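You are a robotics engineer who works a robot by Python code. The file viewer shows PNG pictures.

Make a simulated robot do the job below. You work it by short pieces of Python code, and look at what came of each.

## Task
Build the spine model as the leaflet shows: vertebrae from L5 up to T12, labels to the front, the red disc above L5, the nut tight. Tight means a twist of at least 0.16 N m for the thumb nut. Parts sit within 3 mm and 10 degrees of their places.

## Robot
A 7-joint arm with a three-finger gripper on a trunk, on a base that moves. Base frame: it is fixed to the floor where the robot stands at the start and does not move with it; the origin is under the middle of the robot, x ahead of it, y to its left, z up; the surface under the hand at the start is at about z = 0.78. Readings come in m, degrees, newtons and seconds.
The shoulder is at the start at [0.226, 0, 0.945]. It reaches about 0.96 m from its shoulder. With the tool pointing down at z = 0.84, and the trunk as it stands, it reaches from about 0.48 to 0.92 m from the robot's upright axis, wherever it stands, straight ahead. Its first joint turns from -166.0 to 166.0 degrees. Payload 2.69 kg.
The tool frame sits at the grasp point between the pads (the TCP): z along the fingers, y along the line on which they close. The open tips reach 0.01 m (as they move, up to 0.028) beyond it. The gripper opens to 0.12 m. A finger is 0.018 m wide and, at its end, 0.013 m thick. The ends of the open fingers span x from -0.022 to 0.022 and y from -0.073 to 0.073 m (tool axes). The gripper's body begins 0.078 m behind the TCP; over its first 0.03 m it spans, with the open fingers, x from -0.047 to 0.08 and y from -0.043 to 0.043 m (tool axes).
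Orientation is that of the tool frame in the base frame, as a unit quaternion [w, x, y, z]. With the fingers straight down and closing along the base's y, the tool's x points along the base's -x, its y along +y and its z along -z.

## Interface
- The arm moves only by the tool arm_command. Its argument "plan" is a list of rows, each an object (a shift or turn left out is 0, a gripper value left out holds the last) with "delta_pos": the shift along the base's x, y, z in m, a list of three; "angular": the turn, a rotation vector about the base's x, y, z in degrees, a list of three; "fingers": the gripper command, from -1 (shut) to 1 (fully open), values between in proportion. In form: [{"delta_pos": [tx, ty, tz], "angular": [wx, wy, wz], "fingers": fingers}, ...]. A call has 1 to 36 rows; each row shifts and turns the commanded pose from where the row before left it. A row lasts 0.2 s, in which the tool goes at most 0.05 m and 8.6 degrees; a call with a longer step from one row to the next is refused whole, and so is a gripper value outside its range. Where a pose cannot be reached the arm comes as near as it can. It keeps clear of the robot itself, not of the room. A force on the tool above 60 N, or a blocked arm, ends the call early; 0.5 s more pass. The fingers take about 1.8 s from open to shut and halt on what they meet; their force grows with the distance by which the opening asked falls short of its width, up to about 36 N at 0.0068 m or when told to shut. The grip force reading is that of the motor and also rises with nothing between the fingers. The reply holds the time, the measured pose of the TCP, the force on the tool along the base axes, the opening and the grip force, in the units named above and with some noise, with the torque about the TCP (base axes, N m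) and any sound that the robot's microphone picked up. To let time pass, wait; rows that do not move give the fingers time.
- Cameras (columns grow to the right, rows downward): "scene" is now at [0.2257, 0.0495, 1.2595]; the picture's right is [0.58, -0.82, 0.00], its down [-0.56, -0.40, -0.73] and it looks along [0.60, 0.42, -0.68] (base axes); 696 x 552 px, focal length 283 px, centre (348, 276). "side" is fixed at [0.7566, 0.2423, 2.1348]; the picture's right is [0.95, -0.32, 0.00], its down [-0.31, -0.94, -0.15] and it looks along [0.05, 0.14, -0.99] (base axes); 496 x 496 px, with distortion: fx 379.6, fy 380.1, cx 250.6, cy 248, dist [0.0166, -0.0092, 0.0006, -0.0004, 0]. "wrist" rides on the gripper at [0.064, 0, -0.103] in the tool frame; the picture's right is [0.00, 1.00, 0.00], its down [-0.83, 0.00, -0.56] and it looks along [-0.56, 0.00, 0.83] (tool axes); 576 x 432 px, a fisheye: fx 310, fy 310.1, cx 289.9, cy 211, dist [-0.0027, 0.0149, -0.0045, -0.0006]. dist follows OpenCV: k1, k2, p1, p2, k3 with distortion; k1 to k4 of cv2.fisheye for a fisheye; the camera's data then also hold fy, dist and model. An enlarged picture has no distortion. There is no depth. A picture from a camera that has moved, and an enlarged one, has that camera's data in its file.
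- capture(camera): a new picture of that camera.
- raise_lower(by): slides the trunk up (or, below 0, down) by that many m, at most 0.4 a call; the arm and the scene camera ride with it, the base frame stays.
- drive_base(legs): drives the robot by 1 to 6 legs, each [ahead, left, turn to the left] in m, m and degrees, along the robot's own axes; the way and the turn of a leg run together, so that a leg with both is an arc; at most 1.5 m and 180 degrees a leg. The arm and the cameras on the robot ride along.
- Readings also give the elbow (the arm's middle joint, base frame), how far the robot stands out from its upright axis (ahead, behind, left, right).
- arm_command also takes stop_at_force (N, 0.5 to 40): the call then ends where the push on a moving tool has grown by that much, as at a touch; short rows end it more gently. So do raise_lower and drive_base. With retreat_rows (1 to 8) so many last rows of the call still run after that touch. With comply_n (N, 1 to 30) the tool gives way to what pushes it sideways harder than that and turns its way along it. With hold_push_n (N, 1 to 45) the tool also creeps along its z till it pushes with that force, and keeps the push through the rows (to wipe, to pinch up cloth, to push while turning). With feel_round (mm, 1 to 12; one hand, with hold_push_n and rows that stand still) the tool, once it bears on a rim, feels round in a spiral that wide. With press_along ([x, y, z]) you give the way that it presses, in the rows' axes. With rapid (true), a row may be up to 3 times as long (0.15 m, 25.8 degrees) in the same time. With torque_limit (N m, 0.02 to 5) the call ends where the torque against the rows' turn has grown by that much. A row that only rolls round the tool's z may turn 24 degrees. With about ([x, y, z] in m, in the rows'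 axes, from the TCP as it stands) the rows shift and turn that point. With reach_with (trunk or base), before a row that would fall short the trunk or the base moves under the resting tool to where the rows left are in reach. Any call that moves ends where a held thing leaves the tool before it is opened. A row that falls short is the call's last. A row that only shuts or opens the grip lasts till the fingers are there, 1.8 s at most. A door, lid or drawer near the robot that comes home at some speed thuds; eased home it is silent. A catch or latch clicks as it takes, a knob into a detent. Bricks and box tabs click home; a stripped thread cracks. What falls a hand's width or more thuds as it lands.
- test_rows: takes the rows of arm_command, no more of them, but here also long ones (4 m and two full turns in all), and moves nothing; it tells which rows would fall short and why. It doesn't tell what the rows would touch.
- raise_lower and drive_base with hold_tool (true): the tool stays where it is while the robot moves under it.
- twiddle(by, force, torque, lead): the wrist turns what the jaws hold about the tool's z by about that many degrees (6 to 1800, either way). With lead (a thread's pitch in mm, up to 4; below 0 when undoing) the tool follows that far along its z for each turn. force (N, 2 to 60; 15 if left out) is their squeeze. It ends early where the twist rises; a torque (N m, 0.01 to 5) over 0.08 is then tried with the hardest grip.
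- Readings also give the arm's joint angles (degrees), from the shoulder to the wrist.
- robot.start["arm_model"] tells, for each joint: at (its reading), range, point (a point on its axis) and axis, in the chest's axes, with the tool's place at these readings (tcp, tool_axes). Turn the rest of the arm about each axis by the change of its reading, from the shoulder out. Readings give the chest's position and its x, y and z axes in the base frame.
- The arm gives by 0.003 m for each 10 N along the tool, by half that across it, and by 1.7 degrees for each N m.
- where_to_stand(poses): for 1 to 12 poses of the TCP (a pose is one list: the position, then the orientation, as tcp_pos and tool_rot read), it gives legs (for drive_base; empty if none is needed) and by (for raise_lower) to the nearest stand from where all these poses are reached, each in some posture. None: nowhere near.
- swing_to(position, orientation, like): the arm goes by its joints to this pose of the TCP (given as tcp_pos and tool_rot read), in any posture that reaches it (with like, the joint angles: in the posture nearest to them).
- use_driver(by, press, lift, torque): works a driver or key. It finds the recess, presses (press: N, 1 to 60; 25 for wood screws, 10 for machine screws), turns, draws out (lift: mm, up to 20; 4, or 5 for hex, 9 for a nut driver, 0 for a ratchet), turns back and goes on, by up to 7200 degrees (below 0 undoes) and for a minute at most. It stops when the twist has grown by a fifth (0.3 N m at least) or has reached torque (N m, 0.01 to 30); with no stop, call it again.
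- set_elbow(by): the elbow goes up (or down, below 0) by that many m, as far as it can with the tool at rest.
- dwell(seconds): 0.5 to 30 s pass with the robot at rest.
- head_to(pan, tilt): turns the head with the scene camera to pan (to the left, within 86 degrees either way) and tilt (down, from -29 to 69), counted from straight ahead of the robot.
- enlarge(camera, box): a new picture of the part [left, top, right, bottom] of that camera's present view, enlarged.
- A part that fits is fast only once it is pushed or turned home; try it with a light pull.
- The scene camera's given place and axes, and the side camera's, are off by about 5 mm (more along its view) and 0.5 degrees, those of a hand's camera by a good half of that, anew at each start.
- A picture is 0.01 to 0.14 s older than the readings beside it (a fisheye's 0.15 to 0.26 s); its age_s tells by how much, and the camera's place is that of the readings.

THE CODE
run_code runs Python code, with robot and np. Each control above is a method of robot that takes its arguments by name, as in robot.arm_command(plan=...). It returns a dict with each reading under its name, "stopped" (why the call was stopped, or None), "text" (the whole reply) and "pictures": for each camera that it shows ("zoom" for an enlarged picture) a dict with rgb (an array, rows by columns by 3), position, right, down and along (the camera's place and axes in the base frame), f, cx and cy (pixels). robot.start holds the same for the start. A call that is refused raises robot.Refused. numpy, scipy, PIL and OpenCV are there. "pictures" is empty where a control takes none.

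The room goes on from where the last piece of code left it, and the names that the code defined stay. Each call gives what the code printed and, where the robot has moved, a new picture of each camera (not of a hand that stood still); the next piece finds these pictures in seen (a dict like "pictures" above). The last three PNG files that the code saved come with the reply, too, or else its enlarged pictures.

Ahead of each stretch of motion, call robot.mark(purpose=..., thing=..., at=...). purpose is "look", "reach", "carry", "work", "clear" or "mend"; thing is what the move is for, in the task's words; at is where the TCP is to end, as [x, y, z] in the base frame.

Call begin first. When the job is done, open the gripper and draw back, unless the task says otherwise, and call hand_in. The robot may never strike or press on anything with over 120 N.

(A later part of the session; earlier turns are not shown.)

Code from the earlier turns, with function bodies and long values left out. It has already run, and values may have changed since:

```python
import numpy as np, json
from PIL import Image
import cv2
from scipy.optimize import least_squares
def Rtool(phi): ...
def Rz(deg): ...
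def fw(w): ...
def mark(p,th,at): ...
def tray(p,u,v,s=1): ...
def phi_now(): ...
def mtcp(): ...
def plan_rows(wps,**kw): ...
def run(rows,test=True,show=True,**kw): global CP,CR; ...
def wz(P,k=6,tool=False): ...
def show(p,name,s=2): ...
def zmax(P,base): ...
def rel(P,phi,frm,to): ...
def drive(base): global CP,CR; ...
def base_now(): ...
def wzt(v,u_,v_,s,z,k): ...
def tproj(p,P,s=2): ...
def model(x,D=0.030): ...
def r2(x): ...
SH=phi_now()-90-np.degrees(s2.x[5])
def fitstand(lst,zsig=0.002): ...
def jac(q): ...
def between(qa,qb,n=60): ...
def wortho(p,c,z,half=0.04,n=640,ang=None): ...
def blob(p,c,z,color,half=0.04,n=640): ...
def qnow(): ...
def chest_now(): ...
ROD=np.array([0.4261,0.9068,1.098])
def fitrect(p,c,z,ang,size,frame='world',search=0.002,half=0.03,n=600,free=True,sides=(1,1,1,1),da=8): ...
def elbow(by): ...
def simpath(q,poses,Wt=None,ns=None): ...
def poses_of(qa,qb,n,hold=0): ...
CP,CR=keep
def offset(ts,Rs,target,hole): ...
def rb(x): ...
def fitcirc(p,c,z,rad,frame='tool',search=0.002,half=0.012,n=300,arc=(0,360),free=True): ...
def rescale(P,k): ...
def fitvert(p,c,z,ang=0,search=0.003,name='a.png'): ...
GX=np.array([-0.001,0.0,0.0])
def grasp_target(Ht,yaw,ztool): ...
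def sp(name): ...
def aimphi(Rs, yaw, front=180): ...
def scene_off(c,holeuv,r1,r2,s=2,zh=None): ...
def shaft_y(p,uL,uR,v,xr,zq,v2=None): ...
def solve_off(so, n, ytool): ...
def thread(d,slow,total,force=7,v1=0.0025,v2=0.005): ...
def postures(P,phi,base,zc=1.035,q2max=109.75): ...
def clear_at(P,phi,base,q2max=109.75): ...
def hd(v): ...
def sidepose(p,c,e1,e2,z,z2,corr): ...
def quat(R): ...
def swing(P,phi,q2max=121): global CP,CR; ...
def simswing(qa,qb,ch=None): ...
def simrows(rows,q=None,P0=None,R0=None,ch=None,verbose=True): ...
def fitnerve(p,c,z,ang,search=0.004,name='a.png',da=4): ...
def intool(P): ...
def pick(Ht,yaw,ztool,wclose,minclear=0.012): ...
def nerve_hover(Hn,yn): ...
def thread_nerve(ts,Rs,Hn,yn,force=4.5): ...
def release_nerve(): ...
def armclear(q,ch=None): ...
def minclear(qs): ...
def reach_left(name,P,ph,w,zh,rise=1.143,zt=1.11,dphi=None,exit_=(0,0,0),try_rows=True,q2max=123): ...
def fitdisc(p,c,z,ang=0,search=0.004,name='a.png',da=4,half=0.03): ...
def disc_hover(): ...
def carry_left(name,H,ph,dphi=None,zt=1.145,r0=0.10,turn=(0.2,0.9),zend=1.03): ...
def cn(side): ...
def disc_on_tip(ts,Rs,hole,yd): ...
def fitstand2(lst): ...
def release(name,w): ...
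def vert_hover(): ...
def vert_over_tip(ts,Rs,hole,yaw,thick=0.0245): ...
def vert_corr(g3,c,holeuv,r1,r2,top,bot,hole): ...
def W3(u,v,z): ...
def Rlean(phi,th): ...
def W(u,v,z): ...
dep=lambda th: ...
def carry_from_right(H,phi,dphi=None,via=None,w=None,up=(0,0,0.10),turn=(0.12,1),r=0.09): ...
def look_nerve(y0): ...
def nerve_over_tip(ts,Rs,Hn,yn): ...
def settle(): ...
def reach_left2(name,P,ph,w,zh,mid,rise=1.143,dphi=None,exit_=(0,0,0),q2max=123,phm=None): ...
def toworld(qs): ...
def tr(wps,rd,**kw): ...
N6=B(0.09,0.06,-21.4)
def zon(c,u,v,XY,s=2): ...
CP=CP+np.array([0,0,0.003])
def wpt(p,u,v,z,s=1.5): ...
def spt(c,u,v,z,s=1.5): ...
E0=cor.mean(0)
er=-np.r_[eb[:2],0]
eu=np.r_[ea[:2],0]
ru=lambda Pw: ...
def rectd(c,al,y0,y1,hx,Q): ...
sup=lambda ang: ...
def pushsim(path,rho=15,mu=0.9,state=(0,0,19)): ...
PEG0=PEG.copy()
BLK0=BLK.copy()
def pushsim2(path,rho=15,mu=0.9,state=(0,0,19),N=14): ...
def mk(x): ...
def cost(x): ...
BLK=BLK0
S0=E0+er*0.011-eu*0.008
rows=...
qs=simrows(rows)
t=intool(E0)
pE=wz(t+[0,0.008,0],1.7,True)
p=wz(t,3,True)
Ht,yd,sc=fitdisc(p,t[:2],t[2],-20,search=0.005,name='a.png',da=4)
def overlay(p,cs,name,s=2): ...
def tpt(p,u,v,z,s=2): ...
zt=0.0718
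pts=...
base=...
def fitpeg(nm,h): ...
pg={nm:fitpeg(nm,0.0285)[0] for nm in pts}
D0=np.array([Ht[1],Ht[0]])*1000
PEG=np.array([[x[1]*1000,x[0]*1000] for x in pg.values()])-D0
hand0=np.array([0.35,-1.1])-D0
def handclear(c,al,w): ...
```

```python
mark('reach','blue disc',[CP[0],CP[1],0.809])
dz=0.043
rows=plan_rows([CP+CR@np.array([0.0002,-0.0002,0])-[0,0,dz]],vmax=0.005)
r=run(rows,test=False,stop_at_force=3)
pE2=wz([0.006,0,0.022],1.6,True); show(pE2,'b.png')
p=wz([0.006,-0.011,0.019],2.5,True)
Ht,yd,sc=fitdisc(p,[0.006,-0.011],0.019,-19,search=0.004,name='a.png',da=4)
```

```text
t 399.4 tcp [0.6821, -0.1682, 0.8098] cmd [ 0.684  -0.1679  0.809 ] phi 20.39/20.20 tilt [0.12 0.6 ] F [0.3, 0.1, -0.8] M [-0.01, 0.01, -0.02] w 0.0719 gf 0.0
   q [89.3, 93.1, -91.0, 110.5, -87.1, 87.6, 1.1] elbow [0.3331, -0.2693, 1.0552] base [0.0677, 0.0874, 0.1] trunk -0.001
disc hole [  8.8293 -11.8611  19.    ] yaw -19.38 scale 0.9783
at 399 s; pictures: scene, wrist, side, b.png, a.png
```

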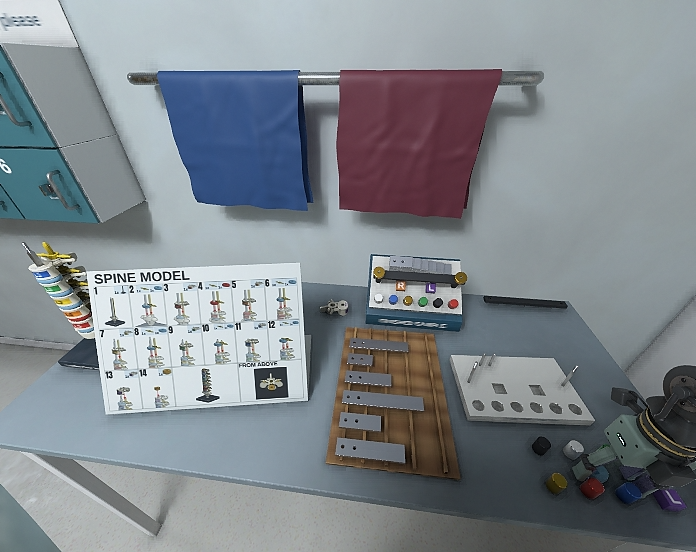

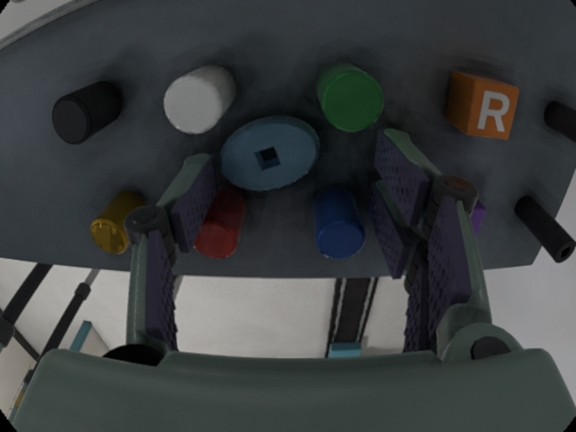

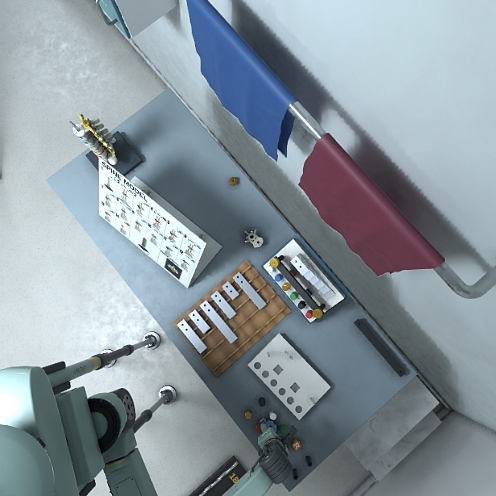

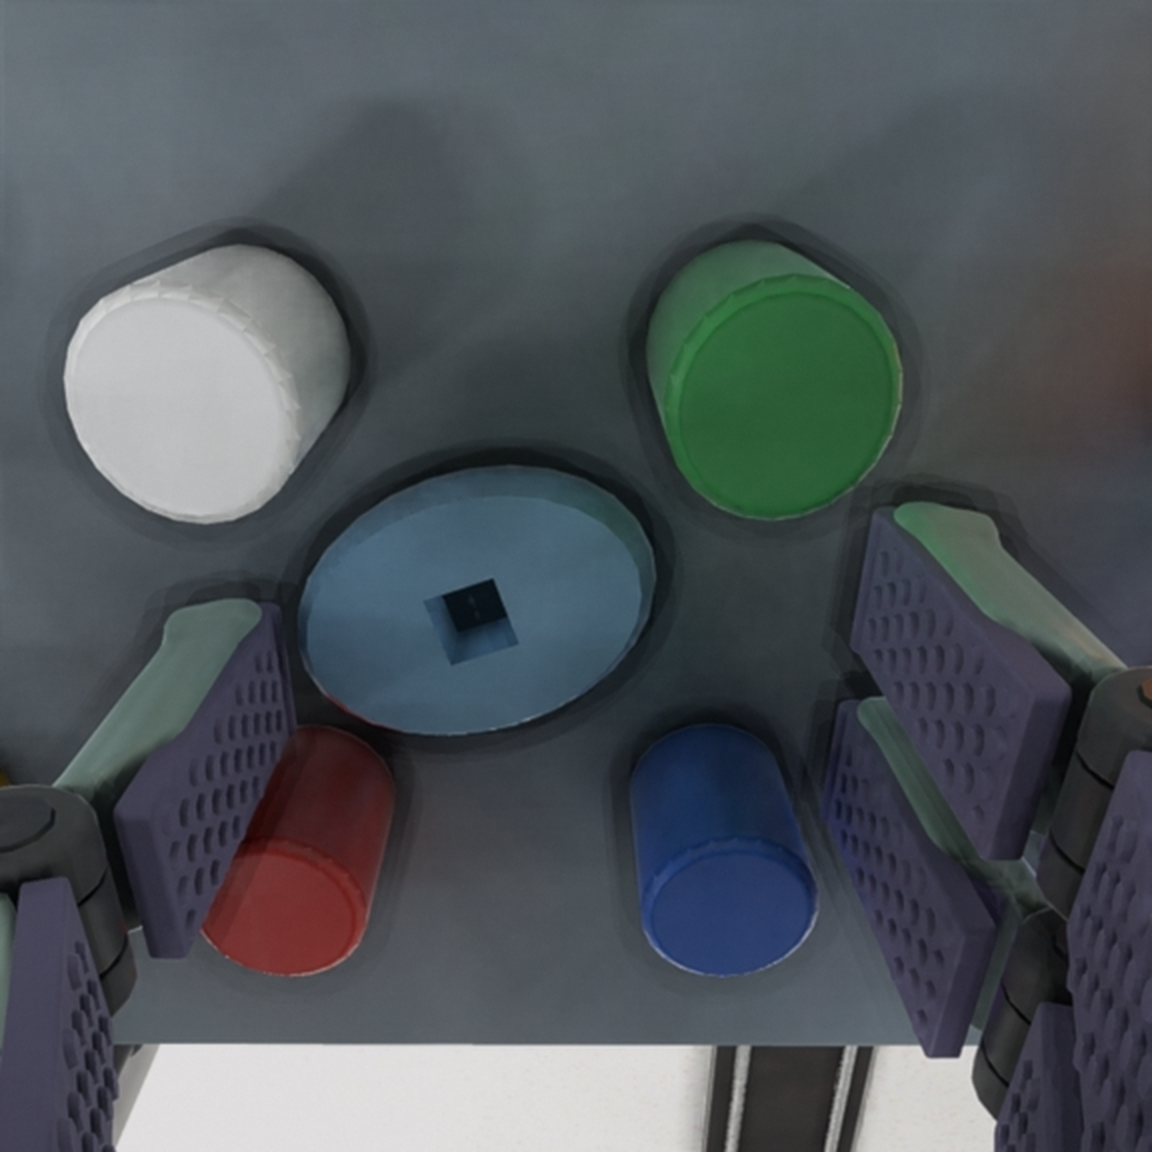

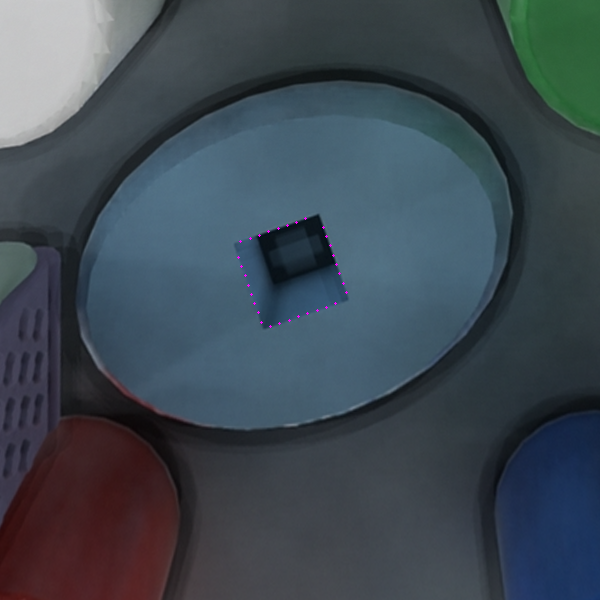

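```python
mark('work','blue disc',CP+CR@np.array([0.012,0.0105,0.002]))
tov=lambda x,y,z:{'delta_pos':[float(v) for v in (Rtool(phi_now())@np.array([x,y,z])/1000)]}
rows=[tov(1.0,0.8,2.0)]+[tov(2.4,1.95,0)]*5+[{},{}]
r=run(rows,test=False,stop_at_force=6)
pE3=wz([0.003,0,0.022],1.6,True); show(pE3,'b.png')
p=wz([0.0,-0.012,0.019],2.5,True)
Ht,yd,sc=fitdisc(p,[-0.001,-0.0125],0.0188,-8,search=0.004,name='a.png',da=12)
```

```text
t 401.2 tcp [0.6983, -0.1742, 0.8078] cmd [ 0.6998 -0.1733  0.807 ] phi 20.39/20.20 tilt [0.12 0.6 ] F [0.1, 0.1, -0.5] M [0.01, -0.04, -0.01] w 0.0719 gf 0.0
   q [87.1, 93.0, -91.2, 107.0, -87.1, 87.6, -0.3] elbow [0.3466, -0.2661, 1.0549] base [0.0677, 0.0874, 0.1] trunk -0.001
    {'mean force': [0.1, 0.13, 0.1]}
disc hole [ -2.0802 -13.3639  18.8   ] yaw -13.95 scale 0.9953
at 401 s; pictures: scene, wrist, side, b.png, a.png
```

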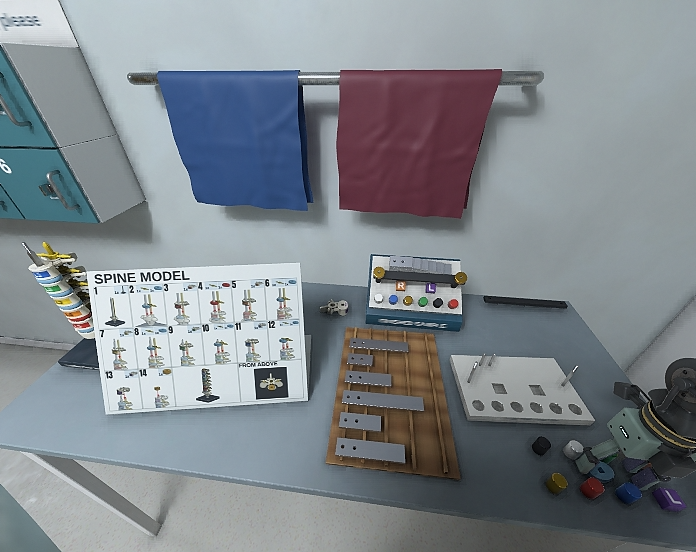

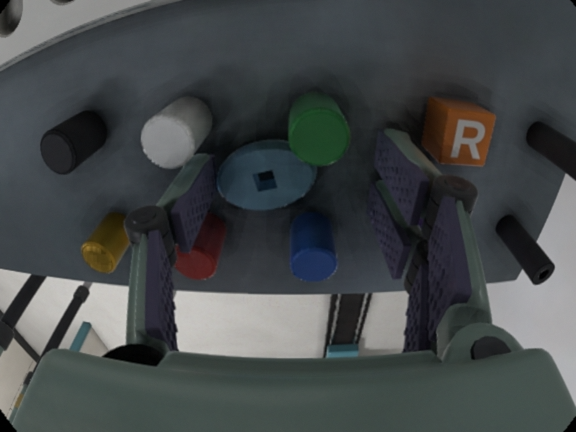

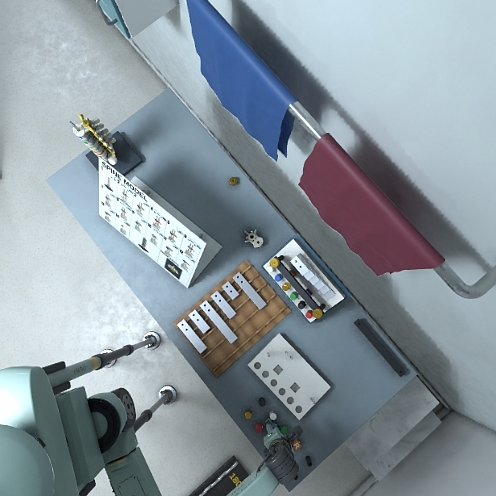

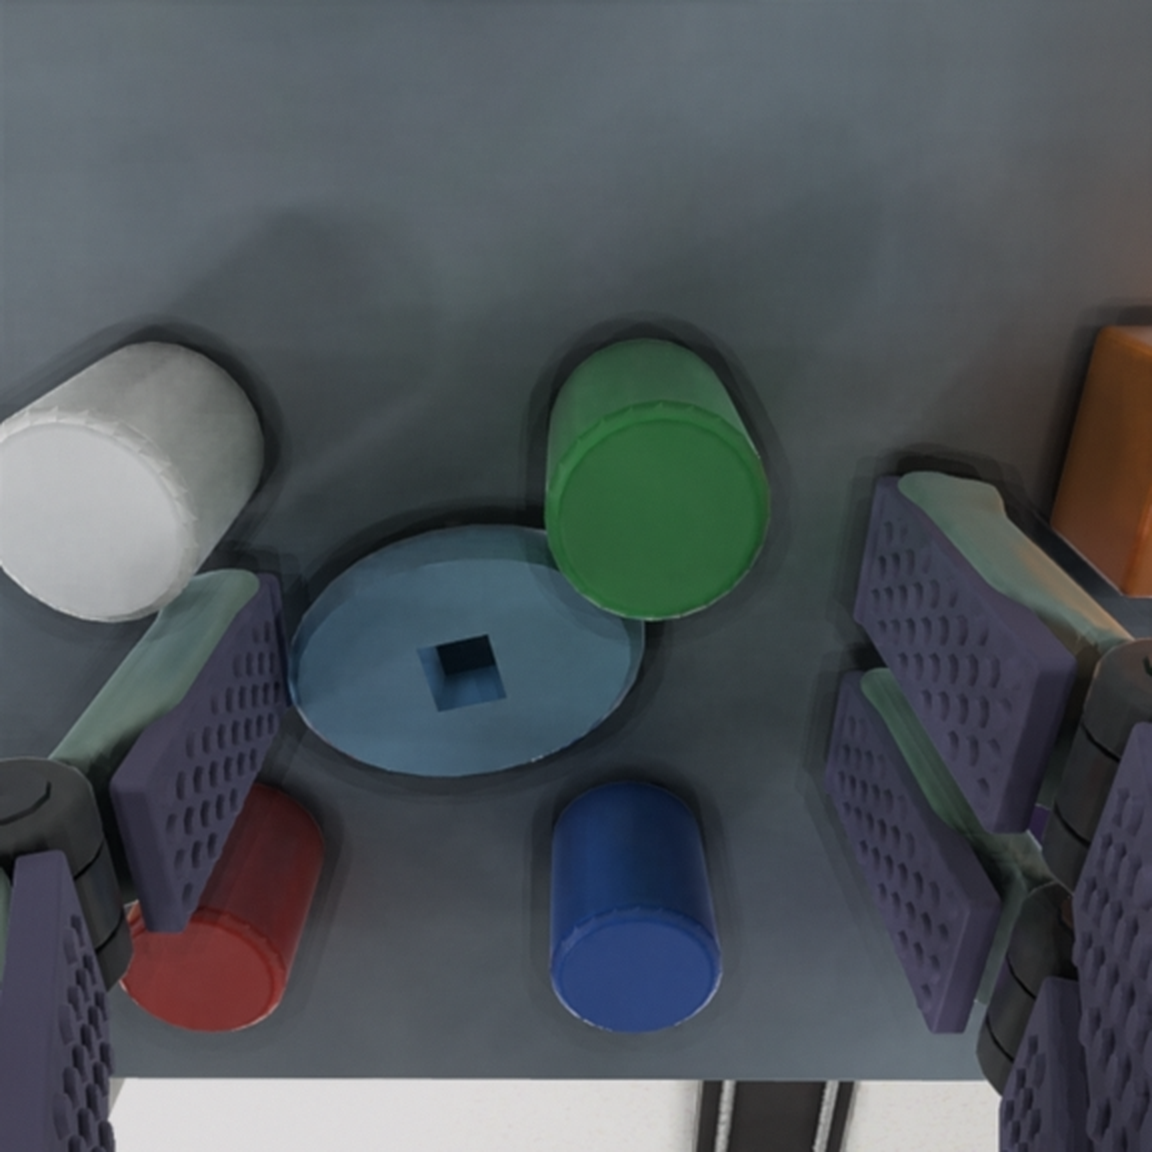

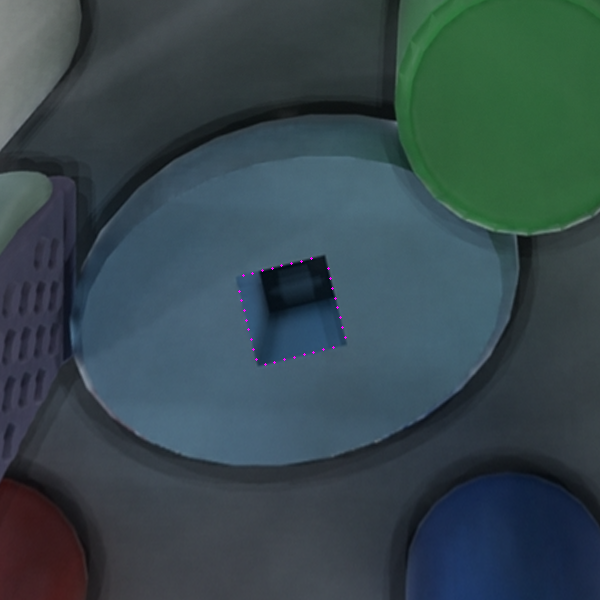

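```python
pE=pE3; zt=0.0290
pts={'green':[(771,510),(650,620),(546,515),(580,592),(735,590)],'blue':[(636,1031),(722,965),(551,968),(580,1015),(692,1013)],'red':[(205,1028),(124,985),(265,1015)]}
base={'green':[(648,338),(575,372),(708,362)],'blue':[(628,782),(552,850),(575,802),(682,800)],'red':[(262,787),(324,850),(305,805)]}
pg2={nm:fitpeg(nm,0.0285) for nm in pts}; print({k:((v[0]*1000).round(1),round(v[1]*1000,2)) for k,v in pg2.items()})
sh=np.mean([pg2[nm][0][:2]-pg[nm][:2] for nm in pts],0)*1000; print('shift',sh)
Dn=np.array([Ht[1],Ht[0]])*1000-sh[::-1]-D0; hn=np.array([0.35,-1.1])-sh[::-1]-D0; print('disc',Dn,'hand',hn)
h=tuple(hn)
for mu in (0.4,0.9):
  for path in ([(*h,0,72),(*h,0,46)],[(*h,0,72),(h[0]+2,h[1]+1,4,72),(h[0]+2,h[1]+1,4,46)],[(*h,0,72),(h[0]+3,h[1]+3,3,72),(h[0]+3,h[1]+3,3,46)],[(*h,0,72),(h[0]+3,h[1]+2,7,72),(h[0]+3,h[1]+2,7,46)],[(*h,0,72),(h[0],h[1]+3,0,46)]):
    print(mu,np.round(path[1],1),{k:np.round(v,1).tolist() for k,v in pushsim2(path,14,mu,state=(*Dn,14),N=40).items()})
```

```text
{'green': (array([25.2,  8.4, 11. ]), np.float64(0.12)), 'blue': (array([-35.5,   9.1,  11. ]), np.float64(0.16)), 'red': (array([-35.7, -47.1,  10.8]), np.float64(0.25))}
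shift [-11.5837 -12.312 ]
disc [9.9945 3.1018] hand [23.7084  4.0819]
0.4 [23.7  4.1  0.  46. ] {'end': [23.4, 4.3, 17.0], 'xc': 3.5, 'xdisc': 0.2, 'hand': 4.4, 'disc': -2.2, 'gap': -0.5, 'rel': 17.0}
0.4 [25.7  5.1  4.  72. ] {'end': [25.4, 4.9, 20.1], 'xc': 3.6, 'xdisc': -0.1, 'hand': 4.4, 'disc': -3.3, 'gap': -0.5, 'rel': 16.1}
0.4 [26.7  7.1  3.  72. ] {'end': [26.7, 5.2, 14.8], 'xc': 4.5, 'xdisc': -1.9, 'hand': 5.0, 'disc': -3.3, 'gap': -0.5, 'rel': 11.8}
0.4 [26.7  6.1  7.  72. ] {'end': [26.5, 5.5, 22.0], 'xc': 3.8, 'xdisc': -0.6, 'hand': 4.0, 'disc': -4.1, 'gap': -0.5, 'rel': 15.0}
0.4 [23.7  7.1  0.  46. ] {'end': [23.6, 4.9, 11.0], 'xc': 4.2, 'xdisc': -2.2, 'hand': 4.0, 'disc': -2.4, 'gap': -0.5, 'rel': 11.0}
0.9 [23.7  4.1  0.  46. ] {'end': [23.4, 4.3, 17.0], 'xc': 3.5, 'xdisc': 0.2, 'hand': 4.4, 'disc': -2.2, 'gap': -0.5, 'rel': 17.0}
0.9 [25.7  5.1  4.  72. ] {'end': [25.4, 4.9, 20.1], 'xc': 3.6, 'xdisc': -0.1, 'hand': 4.4, 'disc': -3.3, 'gap': -0.5, 'rel': 16.1}
0.9 [26.7  7.1  3.  72. ] {'end': [26.7, 5.2, 14.8], 'xc': 4.5, 'xdisc': -1.9, 'hand': 5.0, 'disc': -3.3, 'gap': -0.5, 'rel': 11.8}
0.9 [26.7  6.1  7.  72. ] {'end': [26.5, 5.5, 22.0], 'xc': 3.8, 'xdisc': -0.6, 'hand': 4.0, 'disc': -4.1, 'gap': -0.5, 'rel': 15.0}
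0.9 [23.7  7.1  0.  46. ] {'end': [23.6, 4.9, 11.0], 'xc': 4.2, 'xdisc': -2.2, 'hand': 4.0, 'disc': -2.4, 'gap': -0.5, 'rel': 11.0}
at 401 s; pictures: none, as the robot has not moved
```

```python
rows=[dict(tov(1.2,-0.4,-0.4),fingers=fw(0.065)),dict(tov(1.0,-0.4,-0.4),fingers=fw(0.058)),dict(tov(0.5,0,-0.3),fingers=fw(0.051)),{},{}]
r=run(rows,test=False)
pE4=wz([0.003,0,0.022],1.6,True); show(pE4,'b.png')
p=wz([0.0,-0.003,0.020],2.5,True)
Ht,yd,sc=fitdisc(p,[-0.003,-0.003],0.020,-10,search=0.004,name='a.png',da=8)
```

```text
t 402.7 tcp [0.7009, -0.1712, 0.8085] cmd [ 0.7021 -0.1717  0.8081] phi 20.28/20.20 tilt [0.14 0.49] F [-0.3, 0.6, 0.6] M [0.01, 0.0, -0.02] w 0.0511 gf 0.1
   q [86.6, 93.0, -91.2, 106.6, -87.1, 87.6, 0.0] elbow [0.3494, -0.2648, 1.0559] base [0.0677, 0.0874, 0.1] trunk -0.001
    {'mean force': [0.14, -0.13, 0.13]}
disc hole [-5.7672 -2.8504 20.    ] yaw -13.57 scale 1.0080
at 403 s; pictures: scene, wrist, side, b.png, a.png
```

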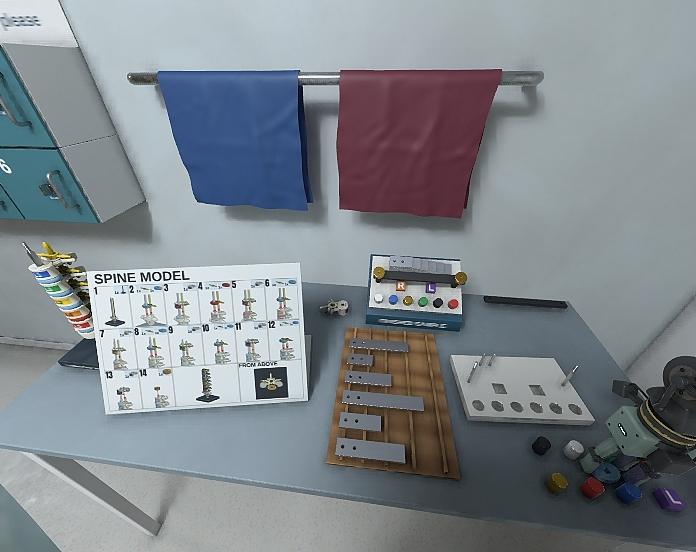

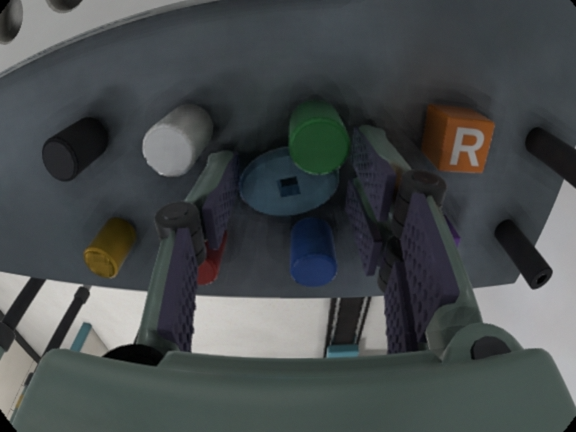

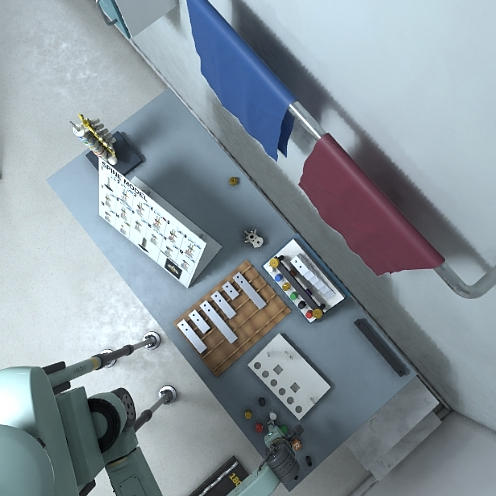

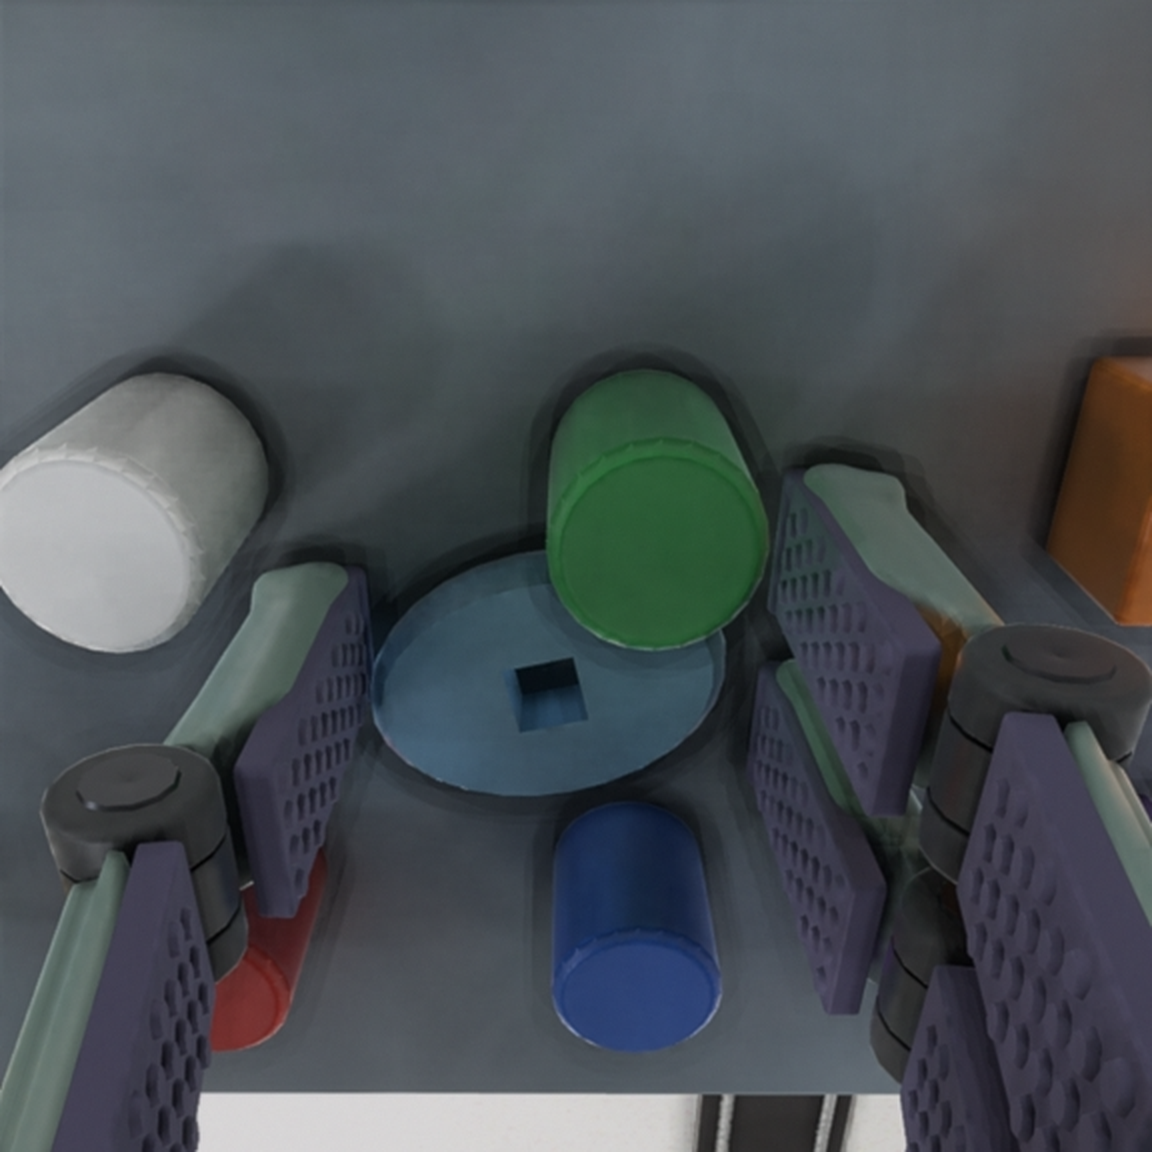

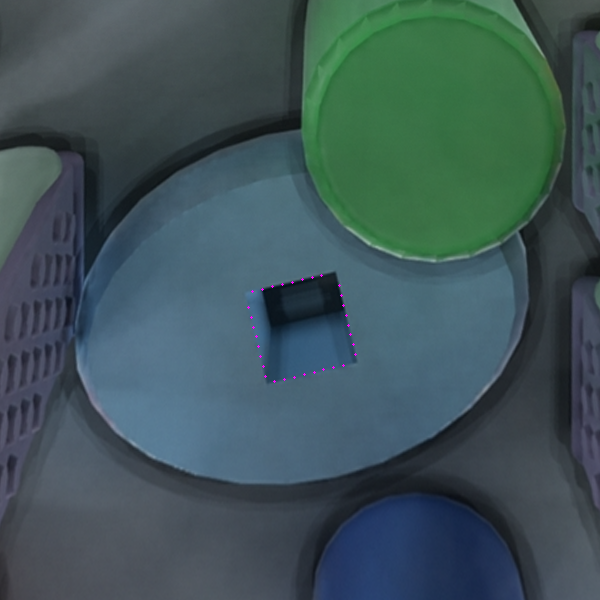

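```python
mark('reach','blue disc',CP)
r=run([{'fingers':fw(0.0402)},{}],test=False)
p=wz([-0.004,0,0.020],2.5,True)
Ht,yd,sc=fitdisc(p,[-0.005,0],0.020,-13.5,search=0.002,name='a.png',da=8)
print(r['width'],r['gripper_force'])
assert 0.042<r['width']<0.047 and r['gripper_force']>12 and abs(yd+13.5)<8
mark('carry','blue disc',[ROD[0],ROD[1],1.08])
r=run(plan_rows([CP+[0,0,0.042]],vmax=0.012),test=False,stop_at_force=4)
p=wz([-0.004,0,0.020],2.5,True)
hole,yd,sc=fitdisc(p,Ht[:2],0.020,yd,search=0.002,name='b.png',da=8)
```

```text
t 403.7 tcp [0.7009, -0.1713, 0.8088] cmd [ 0.7021 -0.1717  0.8081] phi 20.17/20.20 tilt [0.03 0.47] F [0.5, 0.6, 1.3] M [0.01, 0.0, 0.0] w 0.0456 gf 20.4
   q [86.6, 93.0, -91.2, 106.6, -87.1, 87.6, 0.0] elbow [0.3494, -0.2648, 1.0559] base [0.0677, 0.0874, 0.1] trunk -0.001
    {'mean force': [0.05, -0.37, 0.41]}
disc hole [-6.2628 -0.0727 20.    ] yaw -13.14 scale 1.0074
0.0456 20.4
t 405.8 tcp [0.7017, -0.1705, 0.8516] cmd [ 0.7021 -0.1717  0.8501] phi 20.39/20.20 tilt [0.16 0.38] F [-0.1, -0.3, -0.2] M [-0.01, 0.01, -0.02] w 0.0456 gf 20.4
   q [86.7, 96.2, -87.2, 106.3, -83.0, 90.6, -0.2] elbow [0.3484, -0.2637, 1.0776] base [0.0677, 0.0874, 0.1] trunk -0.001
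disc hole [-6.2763 -0.076  20.    ] yaw -12.80 scale 1.0078
at 406 s; pictures: scene, wrist, side, a.png, b.png
```

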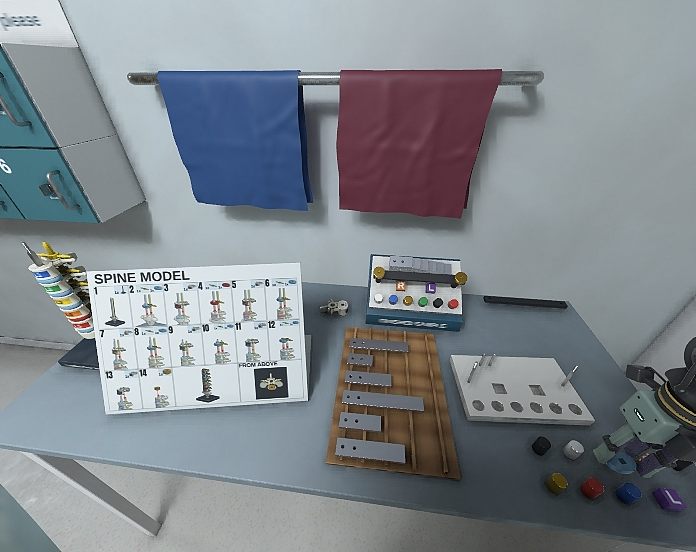

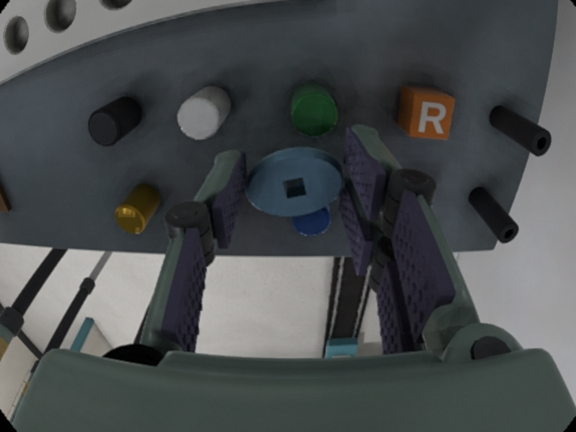

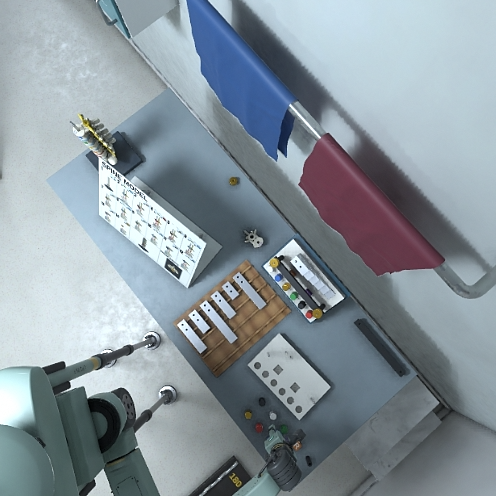

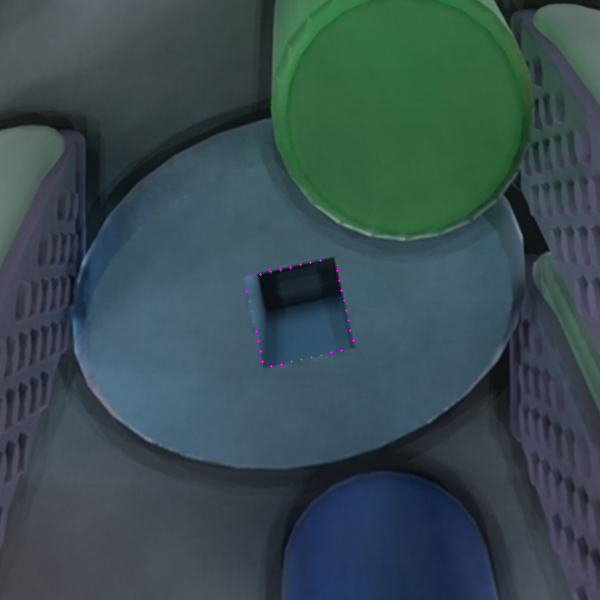

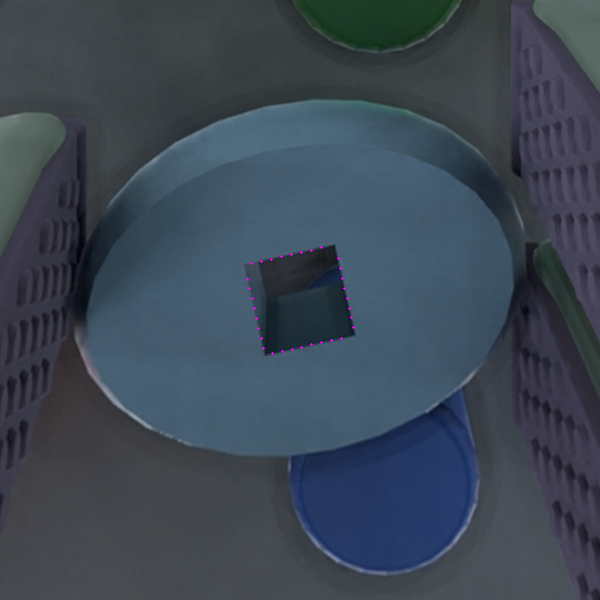

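```python
ph=SH-13.0; H=ROD-Rtool(ph)@np.array([0.010,0,0]); H[2]=1.142
carry_from_right(H,ph,via=[0.65,0.15,1.135],up=(0,0,0.09),r=0.12)
settle()
e1=wz([-0.004,0,0.02],2.5,True); hole,yd,sc=fitdisc(e1,hole[:2],0.020,yd,search=0.002,name='b.png',da=4)
e2=wz(intool(ROD+Rz(SH)@np.array([0.008,0,-0.018])),3,True); show(e2,'a.png')
```

```text
sim n=22 leaf {'up': 0.402, 'el': 0.37, 'fo': 0.307, 'hand': 0.156, 'cam': 0.209, 'fin': 0.078} rods {'el': 0.796, 'fo': 0.554, 'cam': 0.57} q [ 10. 123. -68.  90. -55. 108. 114.] miss 0.0000
t 410.7 tcp [0.5991, 0.4109, 1.1423] cmd [0.5998 0.4119 1.142 ] phi -21.20/-21.19 tilt [ 0.43 -0.2 ] F [-0.5, 0.1, 0.8] M [0.02, -0.03, 0.02] w 0.0456 gf 20.1
   q [8.3, 120.8, -65.9, 90.0, -57.3, 110.7, 116.0] elbow [0.596, 0.0789, 1.2354] base [0.0677, 0.0874, 0.1] trunk -0.001
t 413.4 tcp [0.4257, 0.9047, 1.1432] cmd [0.4257 0.9047 1.1432] phi 6.88/6.88 tilt [0.42 0.6 ] F [1.0, 0.2, 0.0] M [0.06, -0.02, 0.04] w 0.0456 gf 20.7
   q [8.6, 120.7, -65.6, 90.4, -57.4, 110.3, 116.0] elbow [0.58, 0.6095, 1.2318] base [0.1098, 0.3701, 28.3] trunk -0.001
disc hole [-6.199  -0.0775 20.    ] yaw -12.73 scale 1.0049
at 414 s; pictures: scene, wrist, side, b.png, a.png
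```

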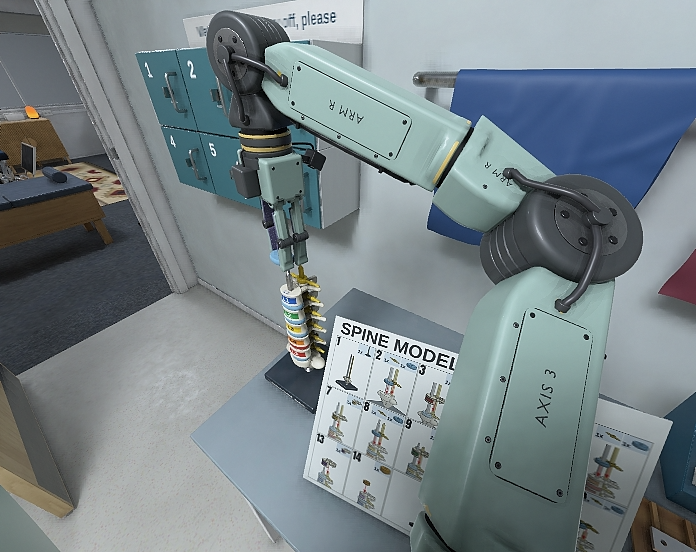

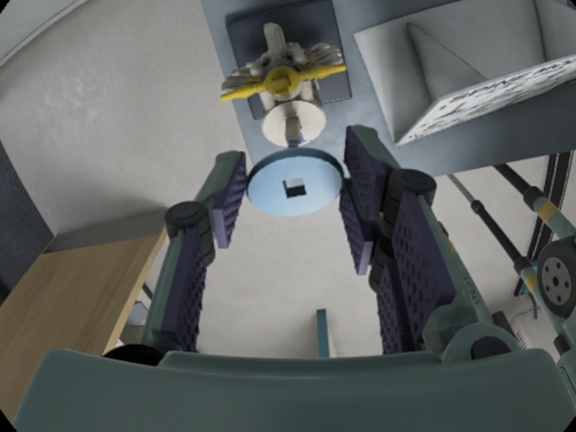

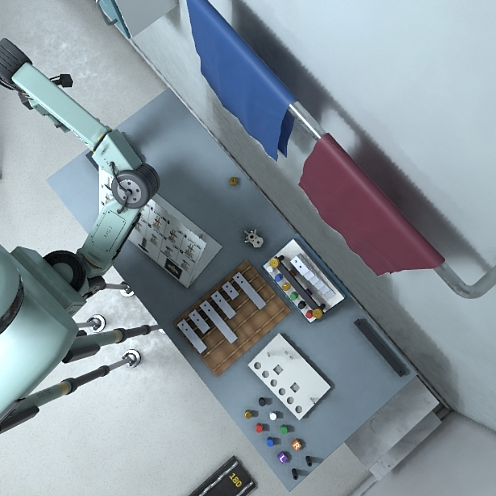

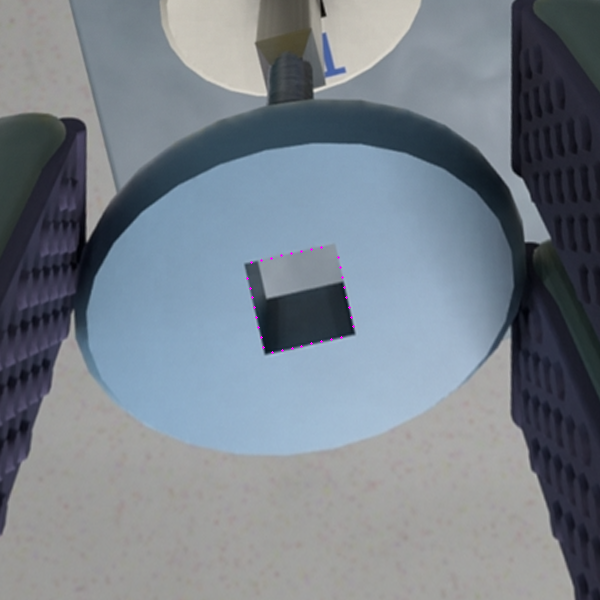

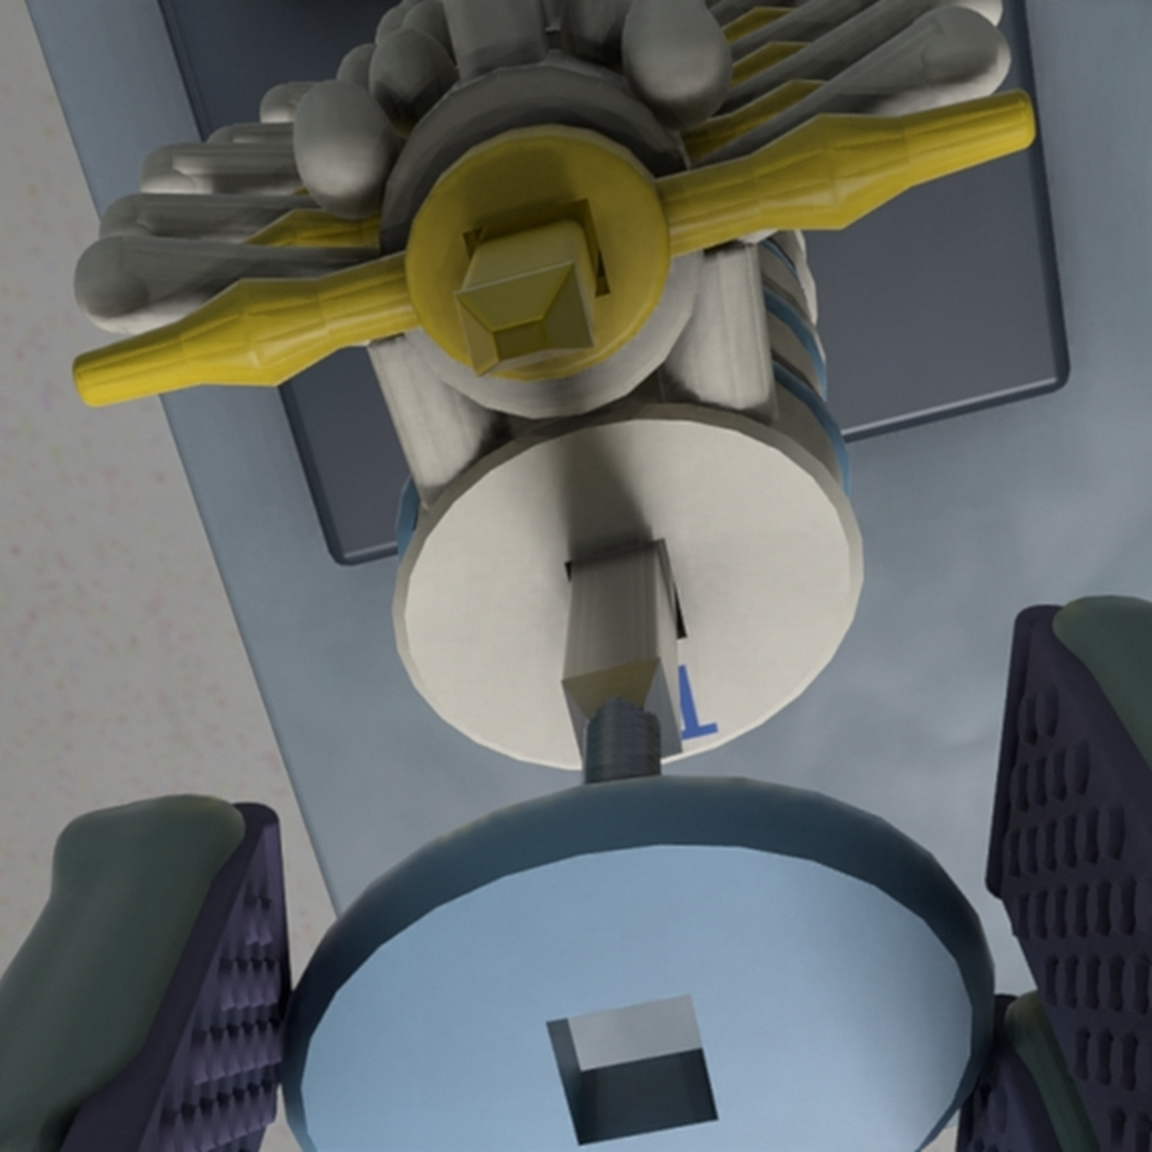

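```python
yd=-13.0
ts,Rs=fitstand([(e2,'csBL',456,295),(e2,'csBR',575,263),(e2,'csFL',478,375),(e2,'csFR',595,345),(e2,'ctip',522,341),(e2,'rsBL',562,681),(e2,'rsBR',659,659),(e2,'rsFR',682,752),(e2,'rtBL',571,565),(e2,'rtBR',656,543)],zsig=0.0015)
dW=offset(ts,Rs,'tip',hole); print(dW*1000, aimphi(Rs,yd,0))
assert np.linalg.norm(dW[:2]-(ROD-CP-CR@hole)[:2])<0.004
e3=disc_on_tip(ts,Rs,hole,yd)
e3=wz([0.008,-0.002,0.024],3,True); show(e3,'a.png')
```

```text
stand in tool [-0.0486 -0.7662 44.9054] expected [ 0.6486 -2.037  45.2   ] rot deg [-0.4759 -0.4655  0.0542] res 0.74 sd [0.121  0.1143 0.4574]
[  6.1981   1.6555 -24.848 ] 7.903287059675945
[  6.1981   1.6555 -24.848 ] 7.903287059675945
t 416.0 tcp [0.4309, 0.9075, 1.119] cmd [0.4319 0.9064 1.1174] phi 8.02/7.90 tilt [0.42 0.6 ] F [0.4, 0.4, 0.9] M [-0.03, 0.02, -0.01] w 0.0456 gf 21.0
   q [9.7, 118.6, -66.9, 93.4, -58.9, 108.1, 115.1] elbow [0.5852, 0.6047, 1.2241] base [0.1098, 0.3704, 28.3] trunk -0.001
at 416 s; pictures: scene, wrist, side, a.png
```

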